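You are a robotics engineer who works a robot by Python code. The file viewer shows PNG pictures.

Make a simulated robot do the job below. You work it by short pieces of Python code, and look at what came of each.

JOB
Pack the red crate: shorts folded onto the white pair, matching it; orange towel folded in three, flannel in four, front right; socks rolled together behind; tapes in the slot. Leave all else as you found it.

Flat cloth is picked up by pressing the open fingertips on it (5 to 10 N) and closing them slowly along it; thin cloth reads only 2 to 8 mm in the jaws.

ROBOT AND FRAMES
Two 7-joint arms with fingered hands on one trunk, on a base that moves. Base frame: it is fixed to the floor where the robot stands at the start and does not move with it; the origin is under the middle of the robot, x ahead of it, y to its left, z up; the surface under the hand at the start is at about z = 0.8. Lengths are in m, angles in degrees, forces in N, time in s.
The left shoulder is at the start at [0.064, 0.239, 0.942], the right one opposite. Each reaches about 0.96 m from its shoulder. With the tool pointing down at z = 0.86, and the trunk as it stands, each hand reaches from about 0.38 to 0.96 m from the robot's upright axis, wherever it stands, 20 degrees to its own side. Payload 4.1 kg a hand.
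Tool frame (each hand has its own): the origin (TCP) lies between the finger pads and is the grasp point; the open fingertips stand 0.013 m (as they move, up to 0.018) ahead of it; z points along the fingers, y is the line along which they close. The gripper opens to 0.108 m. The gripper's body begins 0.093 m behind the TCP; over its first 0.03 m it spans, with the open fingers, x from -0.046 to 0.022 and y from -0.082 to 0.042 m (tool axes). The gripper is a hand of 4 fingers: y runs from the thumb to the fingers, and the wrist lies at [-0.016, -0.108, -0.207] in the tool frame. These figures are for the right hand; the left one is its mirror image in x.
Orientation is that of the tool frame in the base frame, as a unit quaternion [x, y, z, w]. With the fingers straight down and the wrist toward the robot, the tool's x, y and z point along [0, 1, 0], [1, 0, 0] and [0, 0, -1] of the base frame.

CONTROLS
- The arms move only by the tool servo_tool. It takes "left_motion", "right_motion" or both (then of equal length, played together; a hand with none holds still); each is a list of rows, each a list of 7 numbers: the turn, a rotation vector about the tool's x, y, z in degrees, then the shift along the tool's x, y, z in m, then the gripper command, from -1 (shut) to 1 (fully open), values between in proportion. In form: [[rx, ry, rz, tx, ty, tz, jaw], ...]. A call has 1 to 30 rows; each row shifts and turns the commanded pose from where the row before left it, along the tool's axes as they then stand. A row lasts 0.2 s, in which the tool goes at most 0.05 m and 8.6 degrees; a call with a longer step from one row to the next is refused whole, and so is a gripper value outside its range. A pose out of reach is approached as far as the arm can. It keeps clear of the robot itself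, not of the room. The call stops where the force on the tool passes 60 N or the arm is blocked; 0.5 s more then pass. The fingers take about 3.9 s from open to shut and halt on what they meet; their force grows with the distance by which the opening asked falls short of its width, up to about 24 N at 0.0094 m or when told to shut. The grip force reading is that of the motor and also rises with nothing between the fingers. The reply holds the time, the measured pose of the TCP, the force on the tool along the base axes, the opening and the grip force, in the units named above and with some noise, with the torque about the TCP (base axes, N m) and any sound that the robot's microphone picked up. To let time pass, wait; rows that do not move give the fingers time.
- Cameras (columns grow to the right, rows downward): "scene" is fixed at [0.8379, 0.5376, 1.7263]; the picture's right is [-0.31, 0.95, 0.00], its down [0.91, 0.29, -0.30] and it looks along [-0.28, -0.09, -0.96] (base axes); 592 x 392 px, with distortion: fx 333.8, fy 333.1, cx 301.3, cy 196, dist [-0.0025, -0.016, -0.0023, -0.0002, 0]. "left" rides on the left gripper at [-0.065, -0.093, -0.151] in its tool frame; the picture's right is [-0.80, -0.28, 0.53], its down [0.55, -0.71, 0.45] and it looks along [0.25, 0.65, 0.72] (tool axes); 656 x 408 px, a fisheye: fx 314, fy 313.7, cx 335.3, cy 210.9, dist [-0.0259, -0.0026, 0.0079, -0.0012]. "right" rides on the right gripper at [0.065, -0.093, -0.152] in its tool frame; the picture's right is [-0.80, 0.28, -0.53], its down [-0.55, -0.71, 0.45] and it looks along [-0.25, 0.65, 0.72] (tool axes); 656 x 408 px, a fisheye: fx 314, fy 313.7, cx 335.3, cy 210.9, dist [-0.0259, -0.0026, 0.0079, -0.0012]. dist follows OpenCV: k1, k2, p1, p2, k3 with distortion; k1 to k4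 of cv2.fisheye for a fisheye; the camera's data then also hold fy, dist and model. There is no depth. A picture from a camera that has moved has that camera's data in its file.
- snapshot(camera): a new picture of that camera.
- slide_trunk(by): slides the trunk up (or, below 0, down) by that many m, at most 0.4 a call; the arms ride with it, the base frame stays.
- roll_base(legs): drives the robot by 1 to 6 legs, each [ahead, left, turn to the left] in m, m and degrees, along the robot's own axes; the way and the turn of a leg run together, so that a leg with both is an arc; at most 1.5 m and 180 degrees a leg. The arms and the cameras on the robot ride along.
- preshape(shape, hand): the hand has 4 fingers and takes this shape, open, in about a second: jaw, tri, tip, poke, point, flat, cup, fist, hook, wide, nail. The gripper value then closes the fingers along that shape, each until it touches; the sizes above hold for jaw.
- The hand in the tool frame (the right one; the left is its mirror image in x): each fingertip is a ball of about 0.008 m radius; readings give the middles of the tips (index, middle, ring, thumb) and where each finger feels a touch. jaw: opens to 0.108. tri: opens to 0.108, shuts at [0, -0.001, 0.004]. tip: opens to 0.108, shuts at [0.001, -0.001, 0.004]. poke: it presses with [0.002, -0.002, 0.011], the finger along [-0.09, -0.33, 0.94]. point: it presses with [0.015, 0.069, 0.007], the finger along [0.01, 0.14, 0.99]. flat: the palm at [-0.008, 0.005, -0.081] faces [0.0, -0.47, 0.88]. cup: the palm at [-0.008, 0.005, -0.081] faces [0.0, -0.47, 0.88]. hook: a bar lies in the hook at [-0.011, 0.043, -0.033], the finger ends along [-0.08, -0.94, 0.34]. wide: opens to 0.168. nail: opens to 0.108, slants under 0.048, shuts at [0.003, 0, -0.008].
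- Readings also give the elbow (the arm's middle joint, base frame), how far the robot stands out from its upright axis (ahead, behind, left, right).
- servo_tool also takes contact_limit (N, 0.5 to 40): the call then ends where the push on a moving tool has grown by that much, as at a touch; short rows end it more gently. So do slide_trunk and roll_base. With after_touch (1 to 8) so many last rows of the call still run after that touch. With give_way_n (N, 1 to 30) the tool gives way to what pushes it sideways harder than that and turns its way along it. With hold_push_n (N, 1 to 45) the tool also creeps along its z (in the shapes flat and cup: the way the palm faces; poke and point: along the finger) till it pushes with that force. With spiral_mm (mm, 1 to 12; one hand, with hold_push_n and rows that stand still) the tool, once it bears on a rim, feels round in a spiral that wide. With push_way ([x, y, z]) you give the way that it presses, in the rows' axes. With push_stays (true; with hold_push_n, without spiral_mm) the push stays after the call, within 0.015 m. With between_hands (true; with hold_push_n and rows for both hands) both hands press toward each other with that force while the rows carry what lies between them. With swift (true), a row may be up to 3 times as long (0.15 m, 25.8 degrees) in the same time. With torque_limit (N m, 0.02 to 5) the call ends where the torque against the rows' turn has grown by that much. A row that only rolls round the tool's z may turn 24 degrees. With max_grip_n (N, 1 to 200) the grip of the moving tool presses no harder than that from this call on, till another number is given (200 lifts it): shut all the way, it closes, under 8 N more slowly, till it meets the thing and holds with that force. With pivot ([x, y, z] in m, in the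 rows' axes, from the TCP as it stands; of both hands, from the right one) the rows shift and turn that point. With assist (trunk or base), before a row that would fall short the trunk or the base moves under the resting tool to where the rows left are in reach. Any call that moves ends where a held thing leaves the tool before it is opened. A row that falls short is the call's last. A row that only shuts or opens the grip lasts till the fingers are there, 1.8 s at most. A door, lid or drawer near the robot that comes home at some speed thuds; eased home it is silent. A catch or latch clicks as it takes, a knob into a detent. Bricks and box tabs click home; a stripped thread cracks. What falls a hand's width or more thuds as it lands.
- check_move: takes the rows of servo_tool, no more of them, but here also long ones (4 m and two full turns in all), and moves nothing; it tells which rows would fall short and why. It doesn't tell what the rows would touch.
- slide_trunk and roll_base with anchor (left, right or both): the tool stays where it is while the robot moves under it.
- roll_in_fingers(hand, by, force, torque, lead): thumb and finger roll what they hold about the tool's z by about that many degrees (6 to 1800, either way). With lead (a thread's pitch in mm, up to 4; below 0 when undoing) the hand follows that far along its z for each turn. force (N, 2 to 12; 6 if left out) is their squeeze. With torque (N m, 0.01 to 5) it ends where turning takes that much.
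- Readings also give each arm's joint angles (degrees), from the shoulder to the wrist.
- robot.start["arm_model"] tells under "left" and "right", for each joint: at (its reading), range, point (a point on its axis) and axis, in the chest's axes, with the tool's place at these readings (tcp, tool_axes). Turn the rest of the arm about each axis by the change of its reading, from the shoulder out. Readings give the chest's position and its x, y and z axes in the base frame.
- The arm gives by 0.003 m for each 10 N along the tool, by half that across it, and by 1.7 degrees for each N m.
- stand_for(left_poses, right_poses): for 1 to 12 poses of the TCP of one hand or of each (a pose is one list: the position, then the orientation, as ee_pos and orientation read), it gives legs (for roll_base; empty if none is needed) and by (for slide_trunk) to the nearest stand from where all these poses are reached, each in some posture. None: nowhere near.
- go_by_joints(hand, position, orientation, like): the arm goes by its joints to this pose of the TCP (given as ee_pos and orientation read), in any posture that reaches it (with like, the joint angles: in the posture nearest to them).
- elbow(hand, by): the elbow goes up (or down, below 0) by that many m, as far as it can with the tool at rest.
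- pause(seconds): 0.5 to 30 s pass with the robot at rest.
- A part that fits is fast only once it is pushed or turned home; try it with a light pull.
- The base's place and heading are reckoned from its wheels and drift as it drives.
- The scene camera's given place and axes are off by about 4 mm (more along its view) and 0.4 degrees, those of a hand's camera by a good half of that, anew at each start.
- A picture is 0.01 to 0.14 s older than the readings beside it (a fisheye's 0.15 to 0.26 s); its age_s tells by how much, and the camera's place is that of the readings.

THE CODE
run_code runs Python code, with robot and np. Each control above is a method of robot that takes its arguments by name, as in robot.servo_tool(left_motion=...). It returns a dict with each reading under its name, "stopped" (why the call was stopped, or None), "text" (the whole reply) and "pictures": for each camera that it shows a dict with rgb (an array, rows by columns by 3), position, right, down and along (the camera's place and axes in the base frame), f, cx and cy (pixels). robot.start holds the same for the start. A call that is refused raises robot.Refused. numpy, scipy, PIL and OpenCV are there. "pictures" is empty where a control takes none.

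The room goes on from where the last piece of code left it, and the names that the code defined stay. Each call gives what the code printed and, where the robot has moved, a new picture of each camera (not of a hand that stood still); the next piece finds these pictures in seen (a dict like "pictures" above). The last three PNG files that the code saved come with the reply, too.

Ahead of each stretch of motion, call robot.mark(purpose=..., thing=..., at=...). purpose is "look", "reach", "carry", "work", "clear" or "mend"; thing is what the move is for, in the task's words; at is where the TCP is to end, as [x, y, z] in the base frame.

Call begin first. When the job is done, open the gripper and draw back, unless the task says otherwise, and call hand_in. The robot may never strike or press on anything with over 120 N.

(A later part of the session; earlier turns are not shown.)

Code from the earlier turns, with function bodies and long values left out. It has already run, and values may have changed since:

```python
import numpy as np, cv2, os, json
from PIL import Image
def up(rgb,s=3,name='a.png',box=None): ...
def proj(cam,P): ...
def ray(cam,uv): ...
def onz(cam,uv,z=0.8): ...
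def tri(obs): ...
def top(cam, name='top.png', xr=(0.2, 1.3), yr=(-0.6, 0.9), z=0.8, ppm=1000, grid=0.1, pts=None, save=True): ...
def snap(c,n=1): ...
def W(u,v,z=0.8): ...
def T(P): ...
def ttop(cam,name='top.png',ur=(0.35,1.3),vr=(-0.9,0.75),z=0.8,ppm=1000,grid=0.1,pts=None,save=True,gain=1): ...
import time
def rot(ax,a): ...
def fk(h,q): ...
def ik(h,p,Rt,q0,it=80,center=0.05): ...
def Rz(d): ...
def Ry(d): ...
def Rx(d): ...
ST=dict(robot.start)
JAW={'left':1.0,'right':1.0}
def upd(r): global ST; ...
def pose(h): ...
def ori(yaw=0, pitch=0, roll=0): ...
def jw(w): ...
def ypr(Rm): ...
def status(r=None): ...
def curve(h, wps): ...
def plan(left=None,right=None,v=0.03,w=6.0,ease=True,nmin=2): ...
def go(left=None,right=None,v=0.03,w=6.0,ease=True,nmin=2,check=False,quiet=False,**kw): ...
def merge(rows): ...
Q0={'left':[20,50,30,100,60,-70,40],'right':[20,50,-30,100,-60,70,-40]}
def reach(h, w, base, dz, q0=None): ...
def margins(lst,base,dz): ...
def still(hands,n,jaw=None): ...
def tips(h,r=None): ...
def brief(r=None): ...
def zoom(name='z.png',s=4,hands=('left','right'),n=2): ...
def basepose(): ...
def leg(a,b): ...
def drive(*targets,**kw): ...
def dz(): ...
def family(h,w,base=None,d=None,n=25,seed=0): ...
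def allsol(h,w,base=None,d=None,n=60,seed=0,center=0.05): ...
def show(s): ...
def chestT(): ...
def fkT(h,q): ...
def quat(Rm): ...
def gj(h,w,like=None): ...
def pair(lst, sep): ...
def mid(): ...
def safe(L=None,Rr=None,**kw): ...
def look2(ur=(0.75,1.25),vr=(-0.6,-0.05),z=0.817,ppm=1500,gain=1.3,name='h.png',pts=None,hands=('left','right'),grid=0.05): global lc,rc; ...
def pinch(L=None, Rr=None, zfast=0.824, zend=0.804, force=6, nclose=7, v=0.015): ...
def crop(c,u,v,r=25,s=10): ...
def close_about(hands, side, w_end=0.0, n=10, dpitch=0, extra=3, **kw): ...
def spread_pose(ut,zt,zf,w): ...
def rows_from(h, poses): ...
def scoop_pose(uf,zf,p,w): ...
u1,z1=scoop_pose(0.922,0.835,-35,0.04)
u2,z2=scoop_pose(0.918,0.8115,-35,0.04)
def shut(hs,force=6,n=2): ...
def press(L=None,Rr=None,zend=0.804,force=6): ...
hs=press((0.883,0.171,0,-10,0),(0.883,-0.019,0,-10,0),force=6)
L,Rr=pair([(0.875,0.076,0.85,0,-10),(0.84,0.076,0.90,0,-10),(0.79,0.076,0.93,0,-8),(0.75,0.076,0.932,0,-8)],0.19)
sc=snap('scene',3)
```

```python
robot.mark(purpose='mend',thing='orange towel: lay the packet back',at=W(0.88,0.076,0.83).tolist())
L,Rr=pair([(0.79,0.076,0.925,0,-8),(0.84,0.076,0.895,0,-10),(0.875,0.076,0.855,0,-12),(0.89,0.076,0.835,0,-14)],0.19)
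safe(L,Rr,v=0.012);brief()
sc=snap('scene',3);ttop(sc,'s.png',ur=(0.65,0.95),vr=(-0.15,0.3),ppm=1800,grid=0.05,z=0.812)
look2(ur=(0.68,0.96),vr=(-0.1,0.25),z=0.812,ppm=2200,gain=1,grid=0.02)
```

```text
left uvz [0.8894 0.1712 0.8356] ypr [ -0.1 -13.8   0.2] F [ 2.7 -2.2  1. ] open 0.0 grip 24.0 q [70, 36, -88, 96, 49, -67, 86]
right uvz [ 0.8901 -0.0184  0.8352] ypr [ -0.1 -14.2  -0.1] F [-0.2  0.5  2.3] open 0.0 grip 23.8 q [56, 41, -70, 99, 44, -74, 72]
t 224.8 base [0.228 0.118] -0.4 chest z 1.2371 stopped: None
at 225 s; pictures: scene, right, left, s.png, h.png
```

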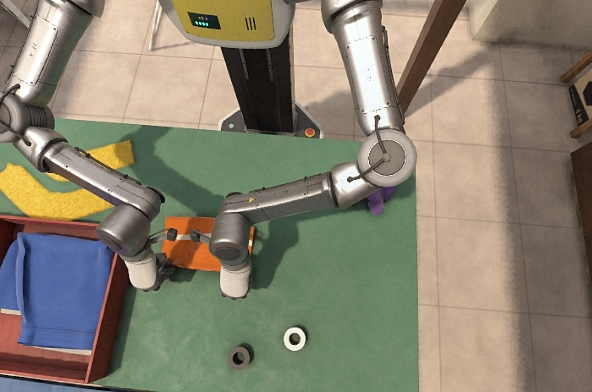

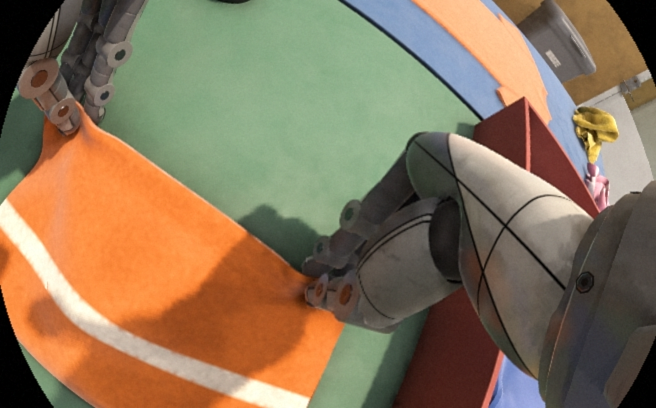

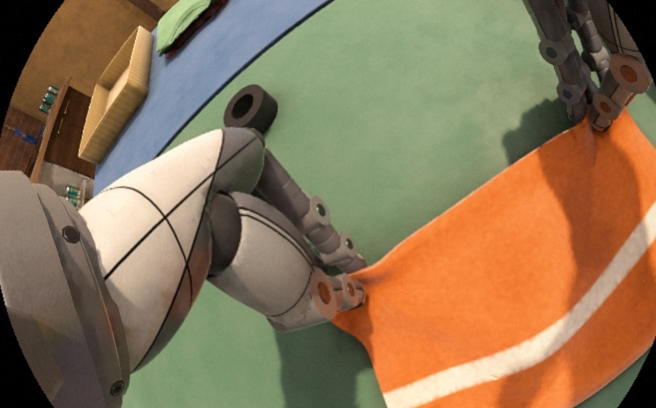

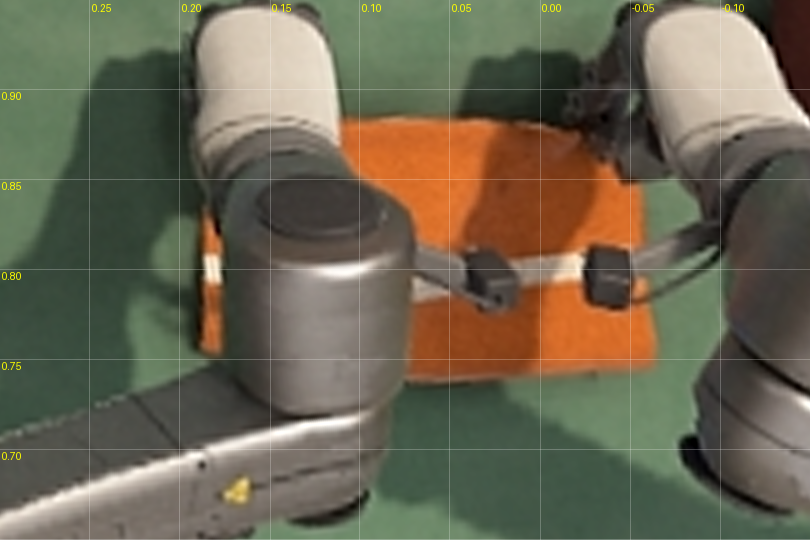

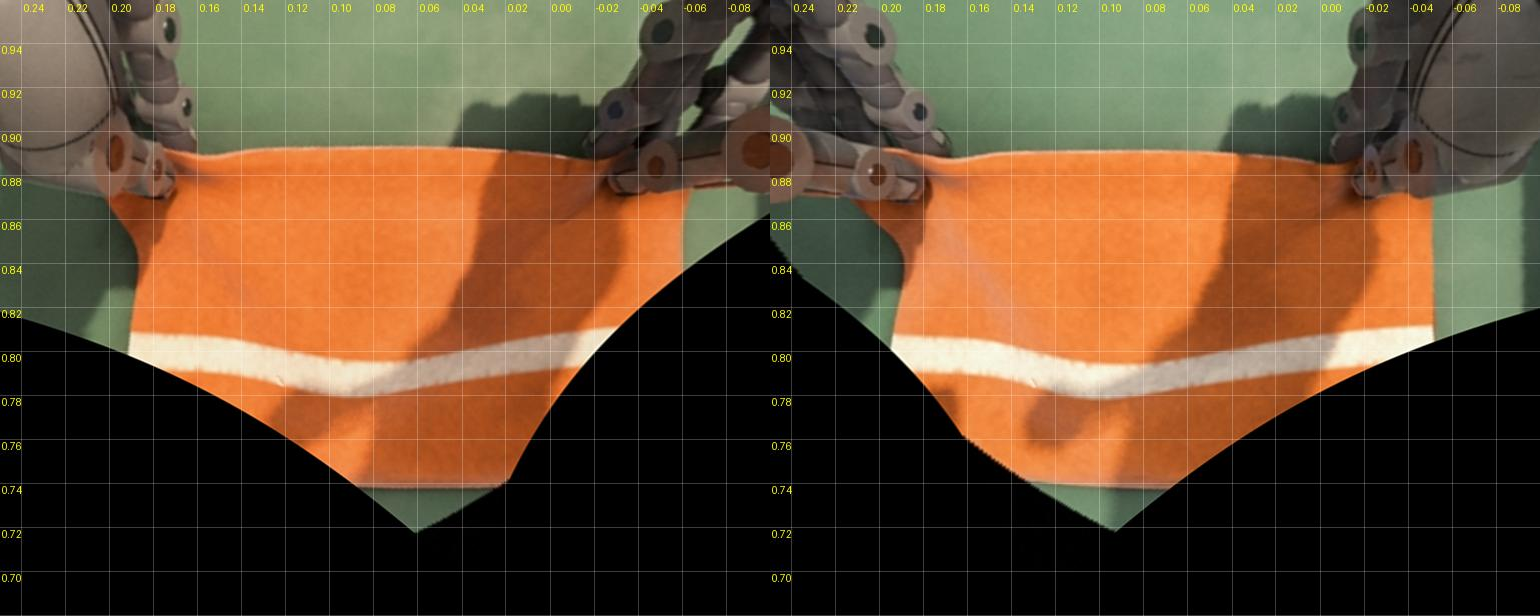

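```python
robot.mark(purpose='mend',thing='orange towel: regrip the flap edge alone',at=W(0.89,-0.018,0.84).tolist())
r=upd(robot.servo_tool(**still(['right'],1,jw(0.04))))
safe([(0.89,0.168,0.875,0,-14,0)],[(0.897,-0.018,0.85,0,-20,0,0.04)],v=0.008,w=3);brief()
lc=snap('left',4);rc=snap('right',4)
a=np.asarray(Image.fromarray(lc['rgb']).crop((486,50,656,250)).resize((850,1000),Image.BICUBIC))
b=np.asarray(Image.fromarray(rc['rgb']).crop((220,180,390,380)).resize((850,1000),Image.BICUBIC))
Image.fromarray(np.hstack([a,b])).save('a.png')
look2(ur=(0.72,0.96),vr=(-0.1,0.25),z=0.825,ppm=2200,gain=1,grid=0.02,pts=tips('right'))
print(tips('right'))
```

```text
left uvz [0.8899 0.1681 0.8746] ypr [ -0.1 -14.2   0.1] F [ 2.9 -1.7 -0.7] open 0.0 grip 24.2 q [72, 37, -86, 99, 53, -71, 85]
right uvz [ 0.8971 -0.0181  0.8501] ypr [  0. -20.  -0.] F [-1.8  0.  -0.5] open 0.0401 grip 0.0 q [60, 40, -70, 95, 54, -76, 67]
t 228.2 base [0.228 0.118] -0.4 chest z 1.2377 stopped: None
[[ 0.9228 -0.0088  0.8367]
 [ 0.9212 -0.0281  0.8377]
 [ 0.9232 -0.0462  0.8406]
 [ 0.8695 -0.0204  0.8563]]
at 228 s; pictures: scene, right, left, a.png, h.png
```

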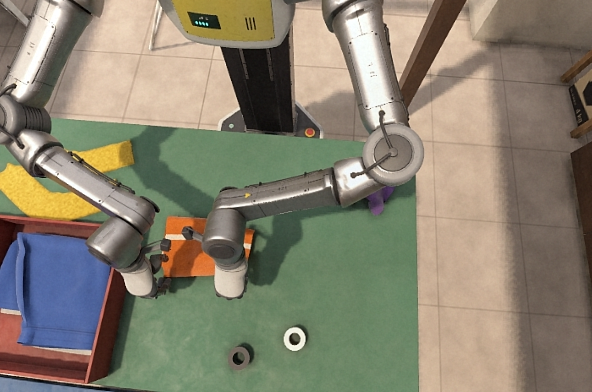

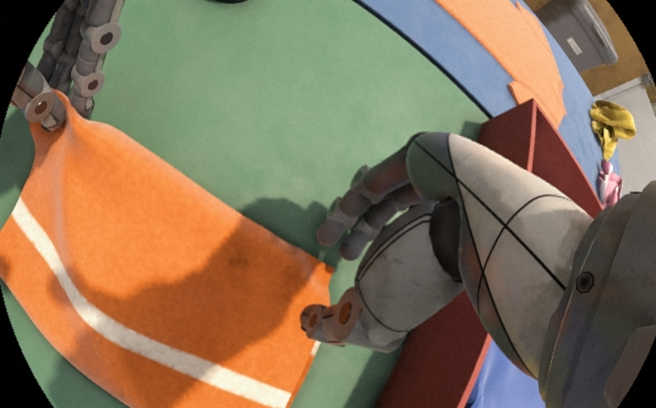

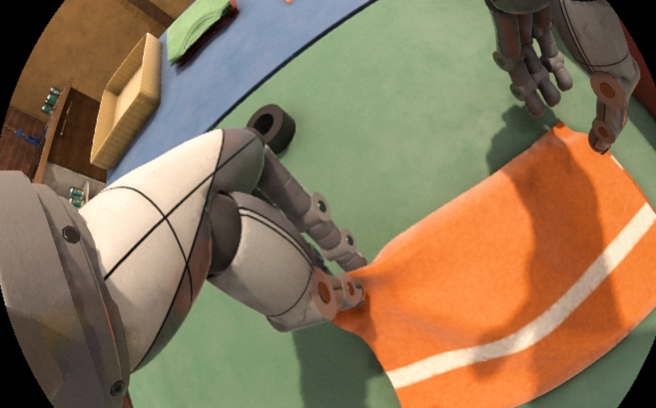

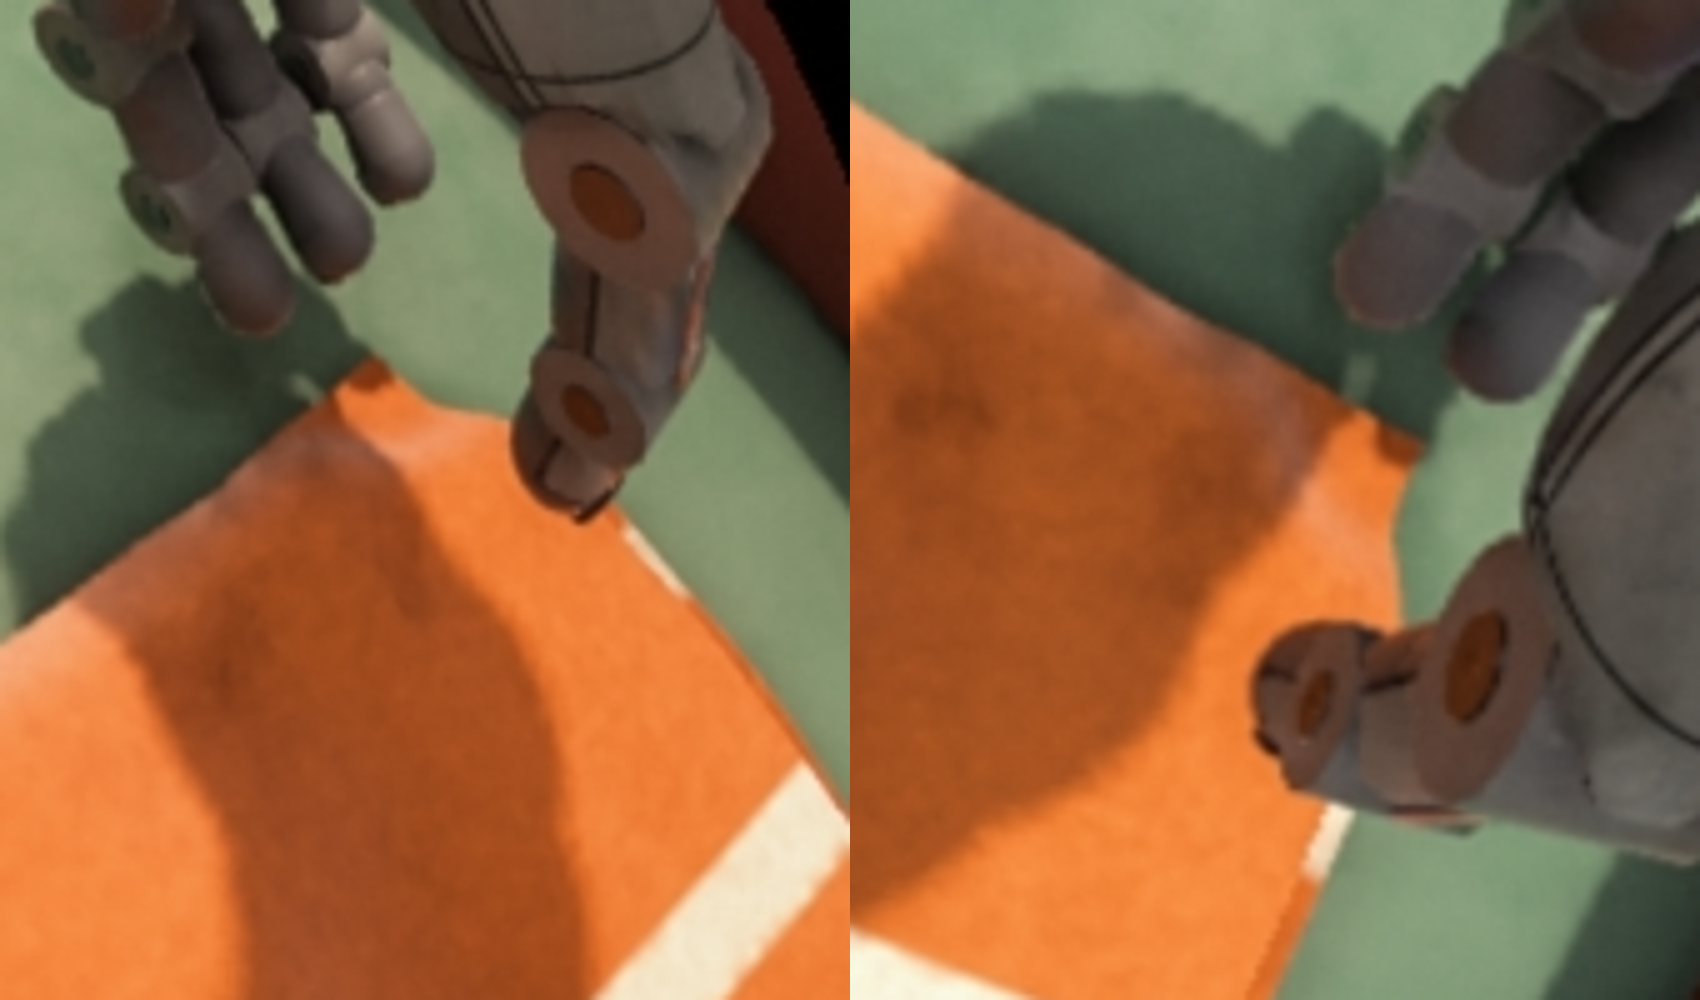

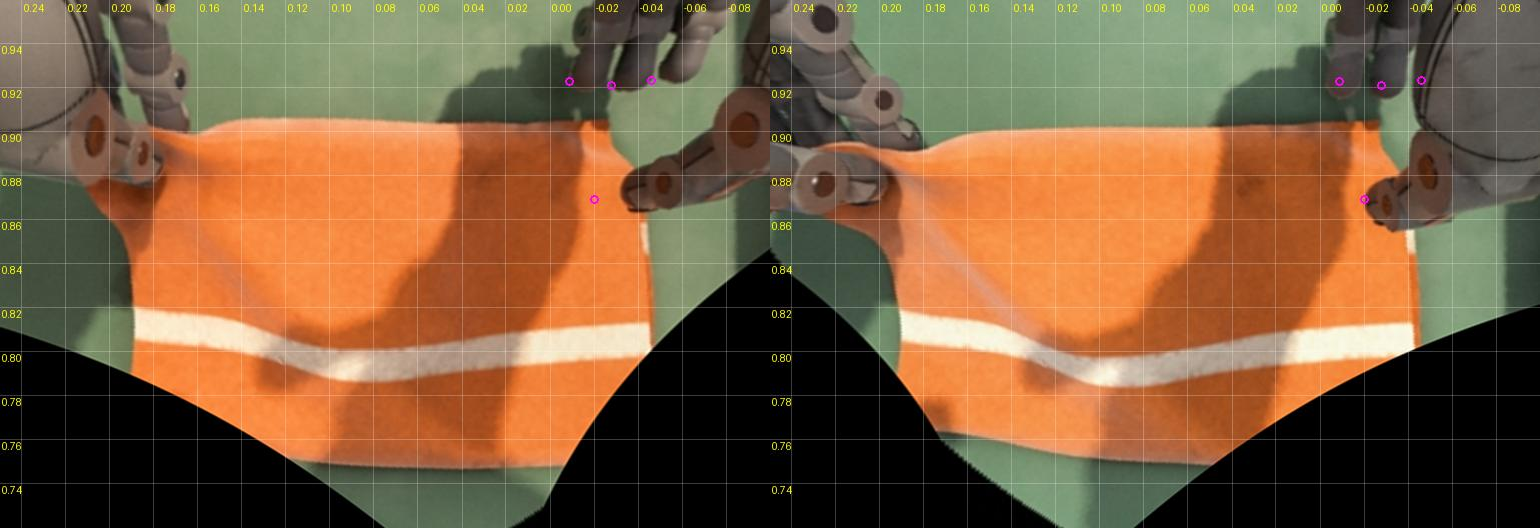

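```python
safe(None,[(0.8995,-0.015,0.826,0,-9,0,0.022)],v=0.008,w=5,quiet=True)
hs=press(None,(0.8995,-0.015,0,-9,0),force=6)
shut(hs,6)
if ST['right_finger_force']>15:
    safe([(0.885,0.168,0.885,0,-10,0)],[(0.885,-0.02,0.885,0,-10,0)],v=0.01);brief()
sc=snap('scene',3);up(sc['rgb'],7,'s.png',box=(120,190,300,310))
look2(ur=(0.72,0.96),vr=(-0.1,0.25),z=0.81,ppm=2200,gain=1,grid=0.02)
```

```text
right tips [[0.9175, -0.0069, 0.8097], [0.9163, -0.0251, 0.81], [0.9186, -0.0422, 0.814], [0.8794, -0.016, 0.8161]]
   left_mean force: [2.12, -0.71, 0.07]
   right_mean force: [-0.42, 0.43, 5.42]
left uvz [0.8897 0.1681 0.8748] ypr [ -0.1 -14.2   0.1] F [ 2.  -0.3  0.1] open 0.0 grip 24.2 q [72, 37, -86, 99, 53, -70, 85]
right uvz [ 0.8992 -0.0157  0.8158] ypr [-0. -9.  0.] F [ 0.2 -0.4  3.2] open 0.0 grip 24.5 q [53, 40, -72, 98, 36, -70, 74]
t 234.9 base [0.228 0.118] -0.4 chest z 1.2377 stopped: None
   left_mean force: [2.07, -0.2, 0.1]
   right_mean force: [-0.44, 0.32, 4.45]
left uvz [0.8848 0.1677 0.885 ] ypr [ -0.1 -10.3   0.2] F [ 2.7 -1.2 -0.2] open 0.0 grip 24.8 q [72, 39, -86, 103, 48, -72, 89]
right uvz [ 0.8843 -0.0195  0.8837] ypr [ 0.  -9.9 -0.1] F [ 1.2 -1.4  1.3] open 0.0 grip 3.0 q [56, 44, -68, 107, 42, -78, 74]
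t 237.4 base [0.228 0.118] -0.4 chest z 1.2377 stopped: None
at 237 s; pictures: scene, right, left, s.png, h.png
```

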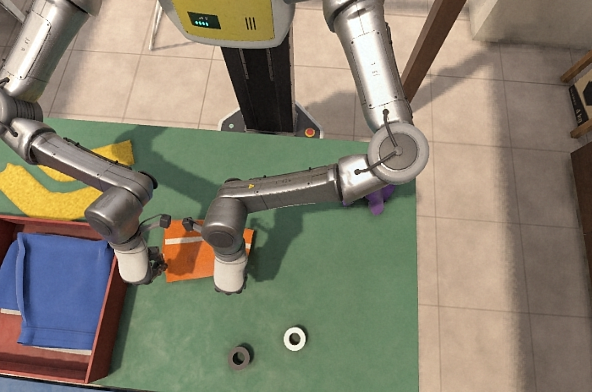

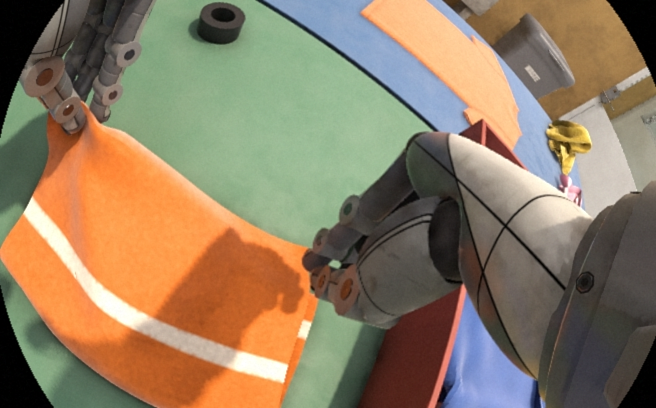

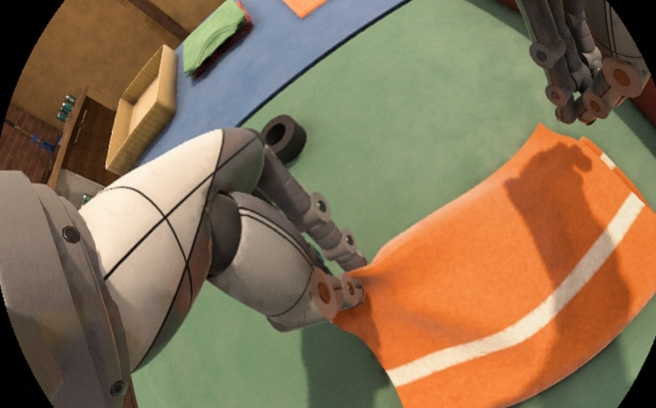

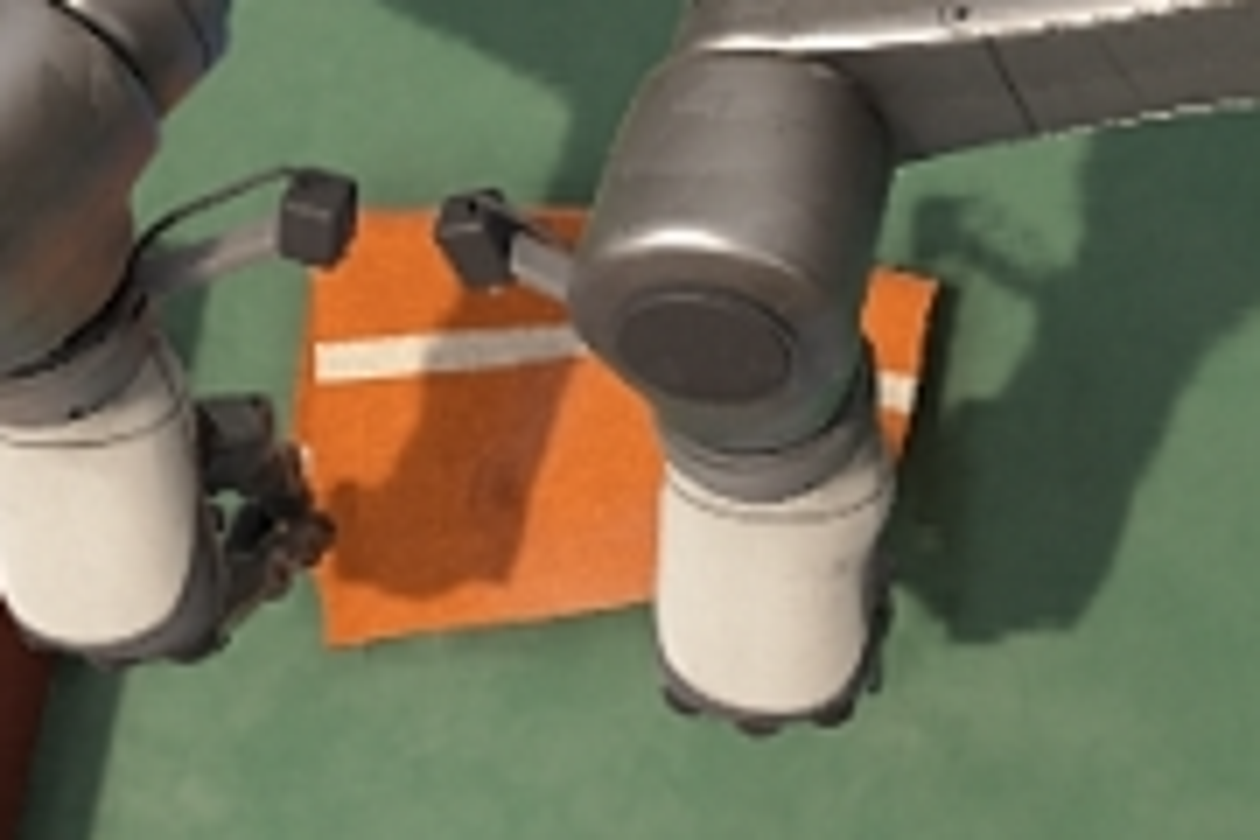

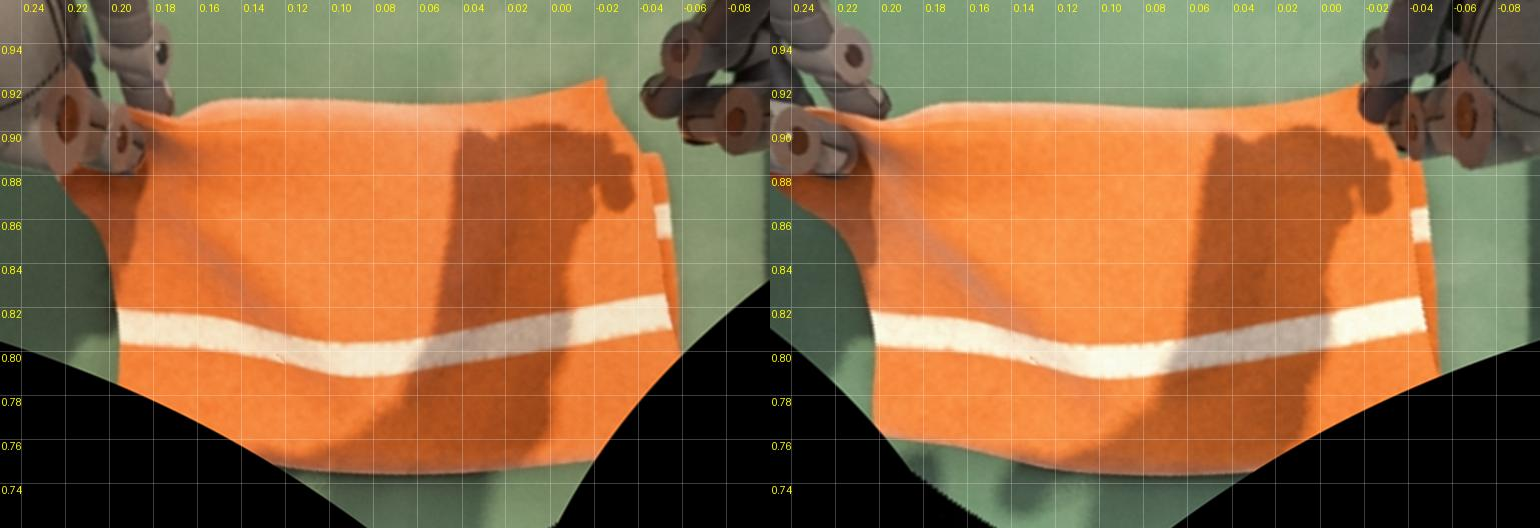

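```python
robot.mark(purpose='mend',thing='orange towel: hang it out and take the second corner',at=W(0.86,0.10,1.10).tolist())
L=[(0.875,0.16,1.02,0,-5,0),(0.86,0.16,1.18,0,0,0),(0.86,0.16,1.32,0,0,15)]
Rr=[(0.885,-0.05,0.97,0,-5,15,0.03),(0.87,-0.06,1.06,0,0,45,0.06),(0.86,-0.03,1.12,0,0,70,0.08)]
safe(L,Rr,v=0.022);brief()
upd(robot.pause(seconds=1.0))
lc=snap('left',3);rc=snap('right',3);sc=snap('scene',3)
up(rc['rgb'],2.4,'r.png');up(lc['rgb'],2.4,'l.png');up(sc['rgb'],4,'s.png',box=(80,130,380,392))
```

```text
left uvz [0.8579 0.1613 1.3198] ypr [ 0.2  0.4 15. ] F [ 2.4 -0.  -0.4] open 0.0 grip 23.0 q [114, 45, -74, 105, 81, -101, 76]
right uvz [ 0.8601 -0.0303  1.1201] ypr [ 0.  -0.3 70.1] F [ 2.3 -1.8  0.9] open 0.083 grip 0.0 q [33, 63, -32, 123, 67, -28, 85]
t 243.1 base [0.228 0.118] -0.4 chest z 1.2377 stopped: None
at 245 s; pictures: scene, right, left, r.png, l.png, s.png
```

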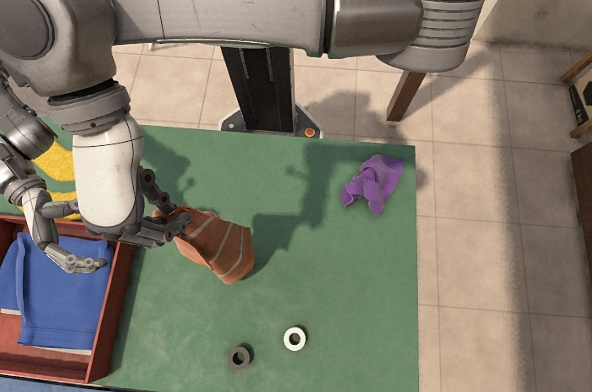

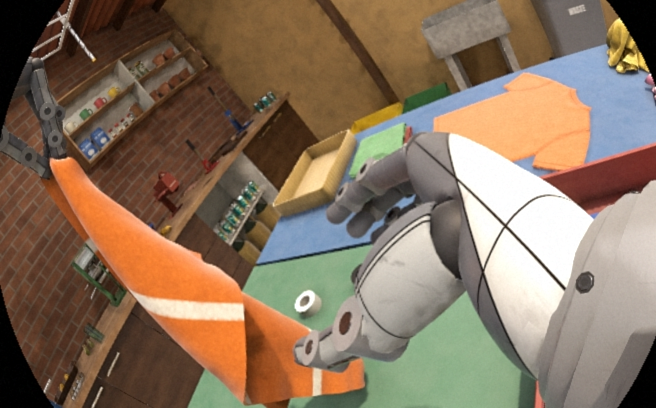

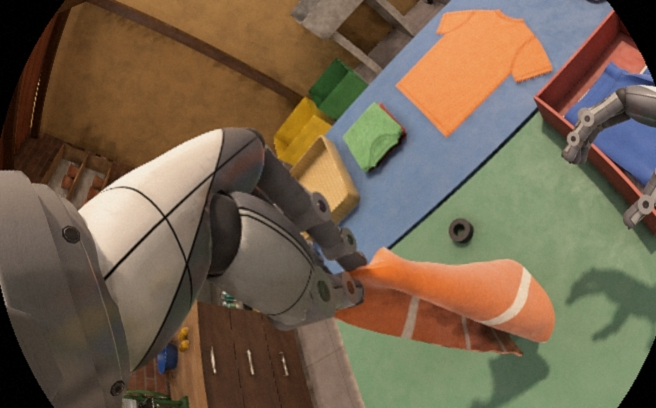

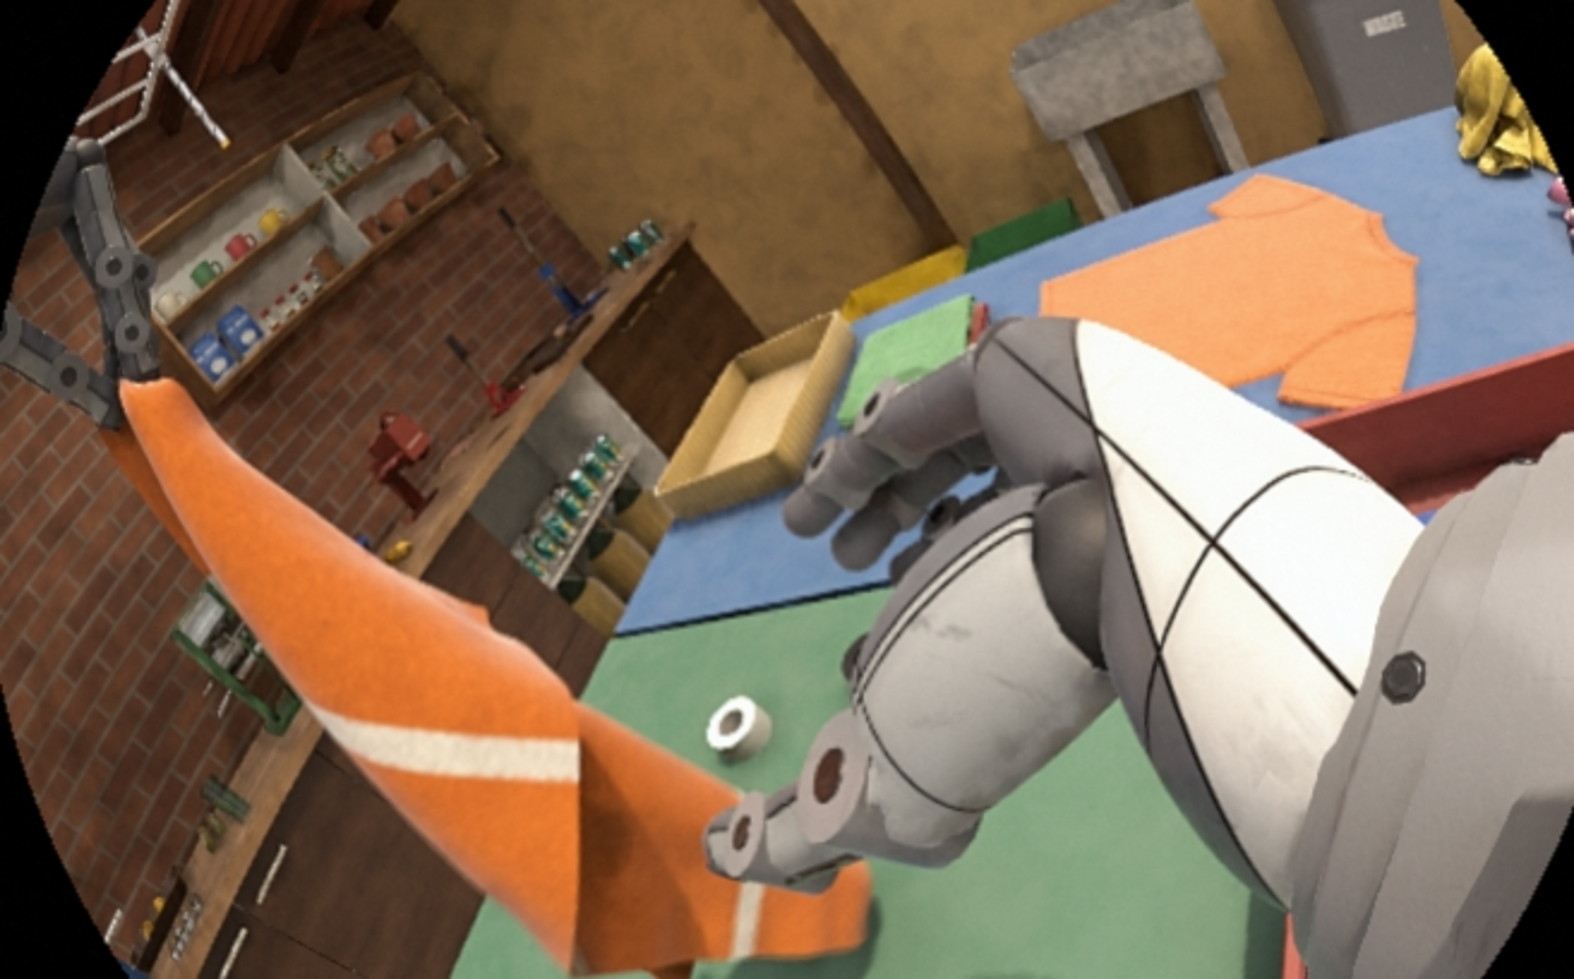

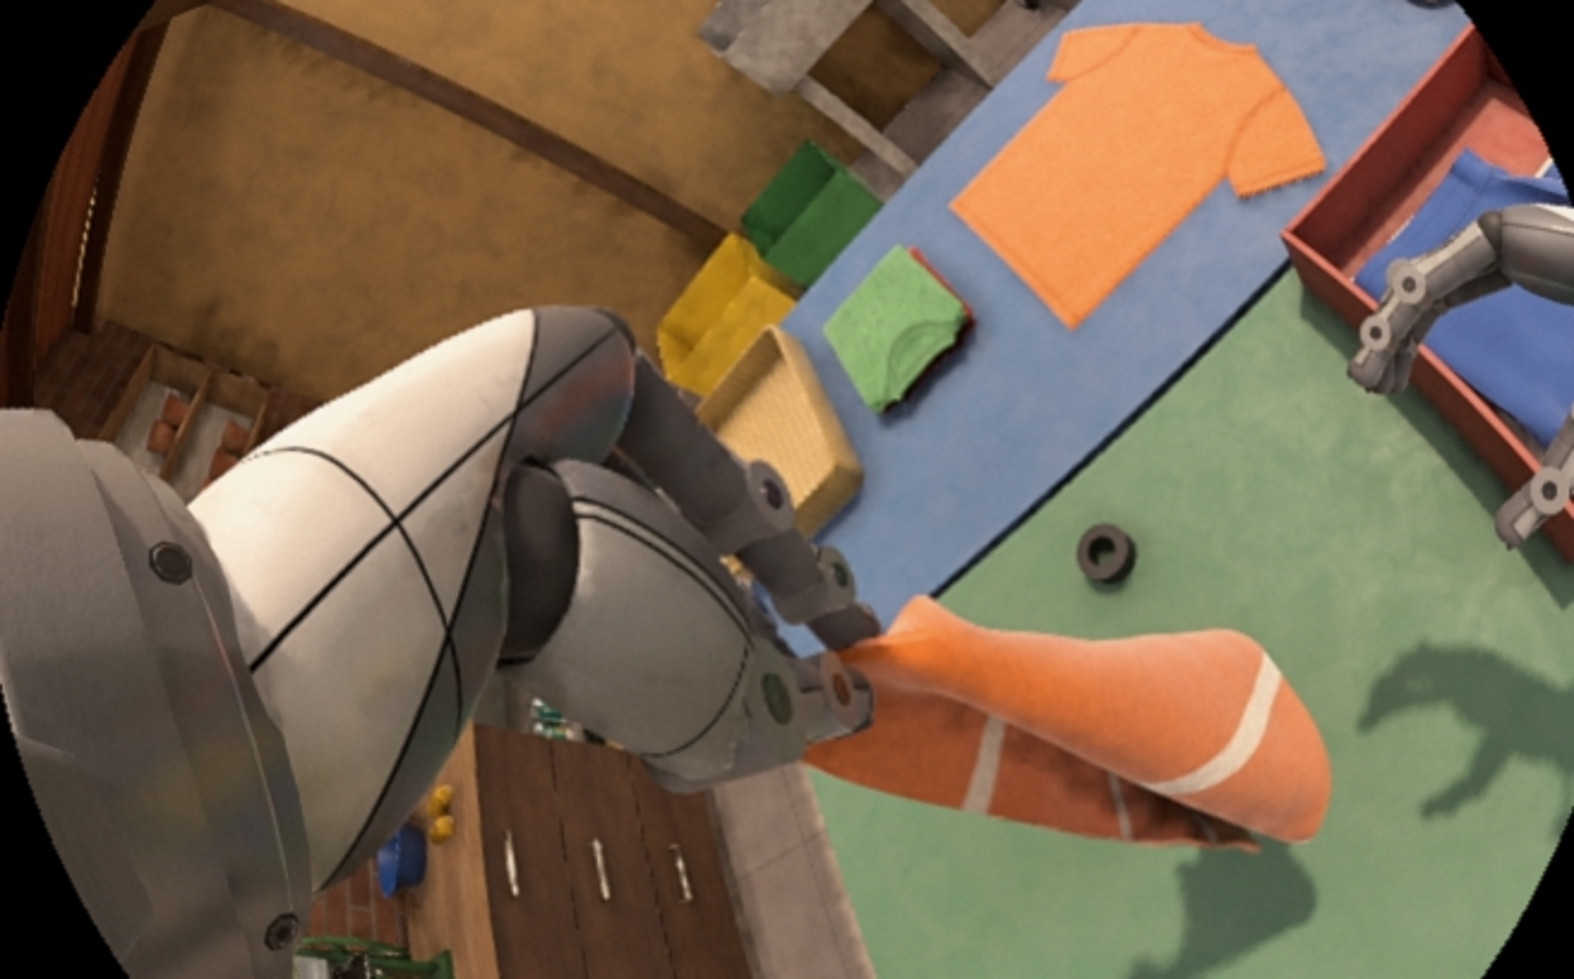

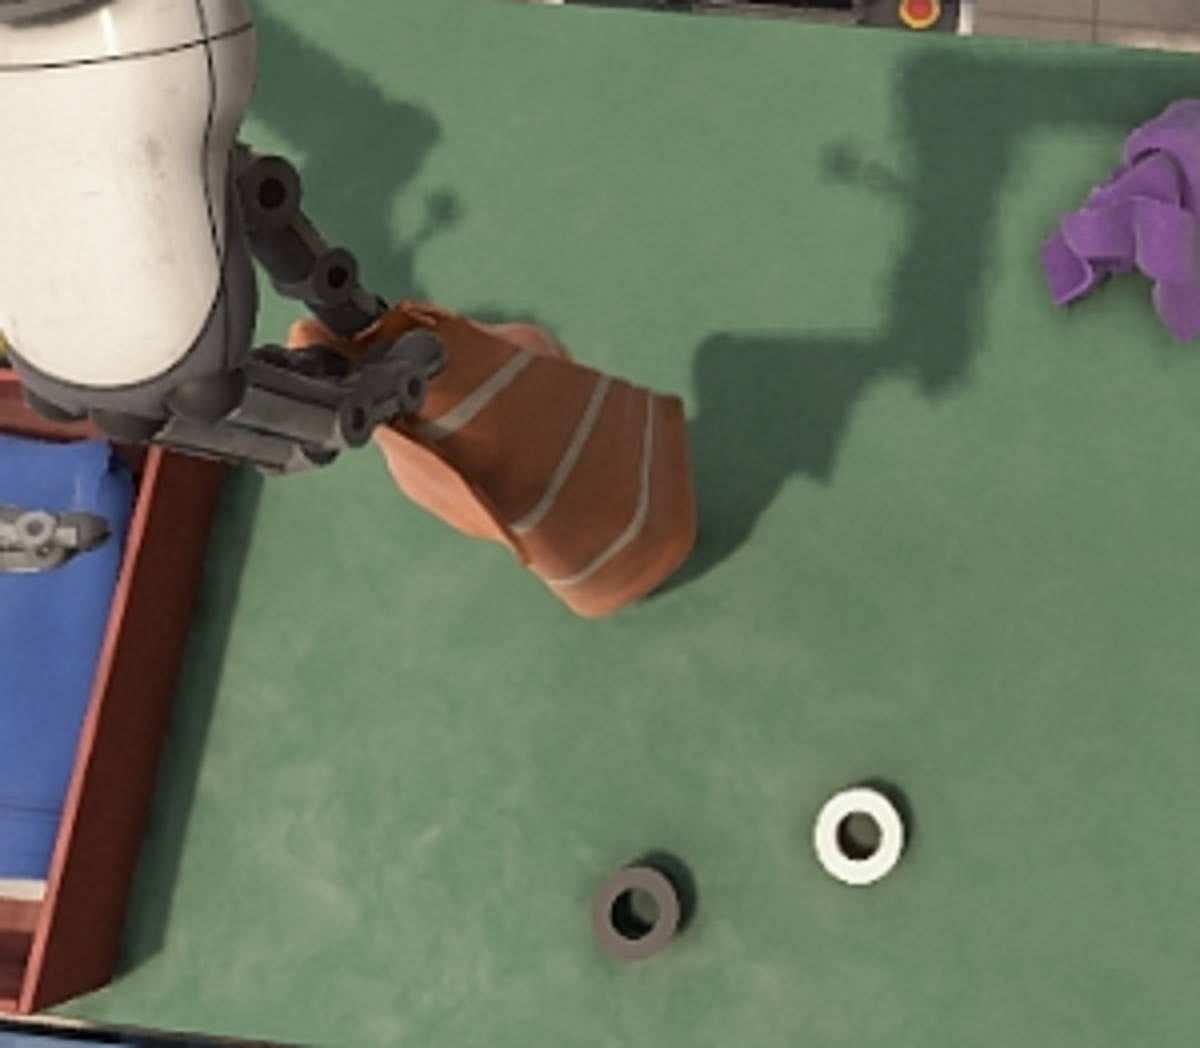

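```python
sc=snap('scene',6);rc=snap('right',4);lc=snap('left',4)
Image.fromarray(np.hstack([crop(rc,215,275,45,6),crop(sc,200,255,45,6),crop(lc,400,265,45,6)])).save('a.png')
P,e=tri([(rc,(202,253)),(sc,(211.8,271.2))]);print('corner',T(P),e, proj(lc,P))
P,e=tri([(rc,(241,316)),(lc,(530,276))]);print('stripe end',T(P),e,proj(sc,P))
P,e=tri([(rc,(240,291)),(lc,(512,262))]);print('edge bend',T(P),e,proj(sc,P))
print(T(rc['position']),T(lc['position']))
```

```text
corner [0.90386498 0.17475673 1.12780097] [array([ 0.1, -0.1]), array([ 0. , -0.1])] [440.45098426 271.46355844]
stripe end [0.84430441 0.09476749 1.09104922] [array([-0.2,  0.6]), array([-0.2, -0.5])] [180.56999129 237.55578582]
edge bend [0.86816915 0.10288401 1.09923319] [array([ 0.1, -0.3]), array([0.1, 0.2])] [180.92265318 249.68623376]
[ 0.76620972 -0.14949113  1.233     ] [0.76320127 0.05974842 1.4491    ]
at 249 s; pictures: a.png
```

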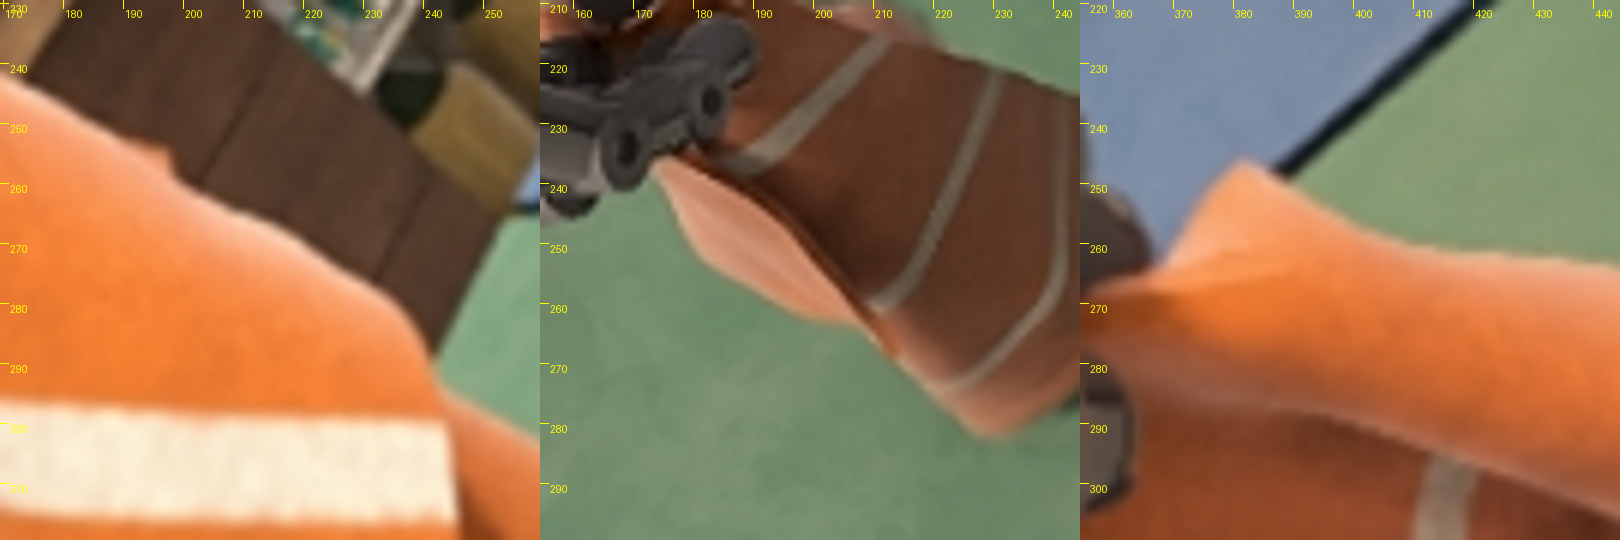

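```python
Q0['left']=list(ST['left_joint angles']);Q0['right']=list(ST['right_joint angles'])
for (u,v) in [(0.8,0.16),(0.8,0.1),(0.75,0.1),(0.86,0.16)]:
  for yl in (-90,-110):
    cu,cv=(Rz(yl)[:2,:2]@np.array([0.043,0.015]))+(u,v)
    az=246+yl-15
    o=margins([('left',(u,v,1.32,yl,0,15)),('left',(u,v,1.32,yl,0,0)),('right',(cu,cv,1.14,az-90,0,70)),('right',(cu-0.08*np.cos(np.radians(az)),cv-0.08*np.sin(np.radians(az)),1.16,az-90,0,70)),('right',(cu,cv,1.14,az-90,0,90))],basepose(),dz())
    print(u,v,yl,az,o, np.round(reach('right',(cu,cv,1.14,az-90,0,70),basepose(),dz())[0]))
```

```text
0.8 0.16 -90 141 [35, 32, 37, 28, 33] [ 52.  30. -20.  91. 113. -78.  30.]
0.8 0.16 -110 121 [33, 22, 30, 40, 34] [ 45.  42. -29. 114.  98. -51.  52.]
0.8 0.1 -90 141 [37, 33, 33, 23, 29] [ 50.  34. -17.  90. 117. -82.  27.]
0.8 0.1 -110 121 [35, 24, 31, 43, 35] [ 40.  43. -19. 113. 103. -59.  46.]
0.75 0.1 -90 141 [28, 36, 36, 28, 33] [ 44.  37. -16. 103. 117. -78.  33.]
0.75 0.1 -110 121 [36, 27, 21, 32, 25] [ 36.  49. -21. 123. 103. -53.  51.]
0.86 0.16 -90 141 [39, 28, 32, 20, 28] [ 60.  26. -20.  73. 113. -83.  21.]
0.86 0.16 -110 121 [30, 18, 44, 44, 45] [ 49.  35. -24. 100. 100. -59.  44.]
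at 249 s; pictures: none, as the robot has not moved
```

```python
safe([(0.84,0.15,1.33,-52,0,8),(0.82,0.14,1.33,-105,0,0)],[(0.885,-0.03,1.14,20,0,70,0.06),(0.885,0.015,1.16,38,0,70,0.05)],v=0.02,w=6)
upd(robot.pause(seconds=1.0))
time.sleep(2)
lc=snap('left',3);rc=snap('right',3);sc=snap('scene',3)
up(rc['rgb'],2.4,'r.png');up(lc['rgb'],2.4,'l.png');up(sc['rgb'],4,'s.png',box=(60,130,360,392))
```

```text
left uvz [0.8194 0.1406 1.3299] ypr [-104.9    0.2   -0.2] F [2.2 0.6 0.4] open 0.0 grip 24.2 q [97, 44, -44, 85, 124, -92, -29]
right uvz [0.885  0.0158 1.1597] ypr [38.   0.1 70.1] F [ 0.2 -1.4  1.3] open 0.0503 grip 0.1 q [56, 47, -27, 86, 125, -68, 24]
t 256.2 base [0.228 0.118] -0.4 chest z 1.2381 stopped: None
at 258 s; pictures: scene, right, left, r.png, l.png, s.png
```

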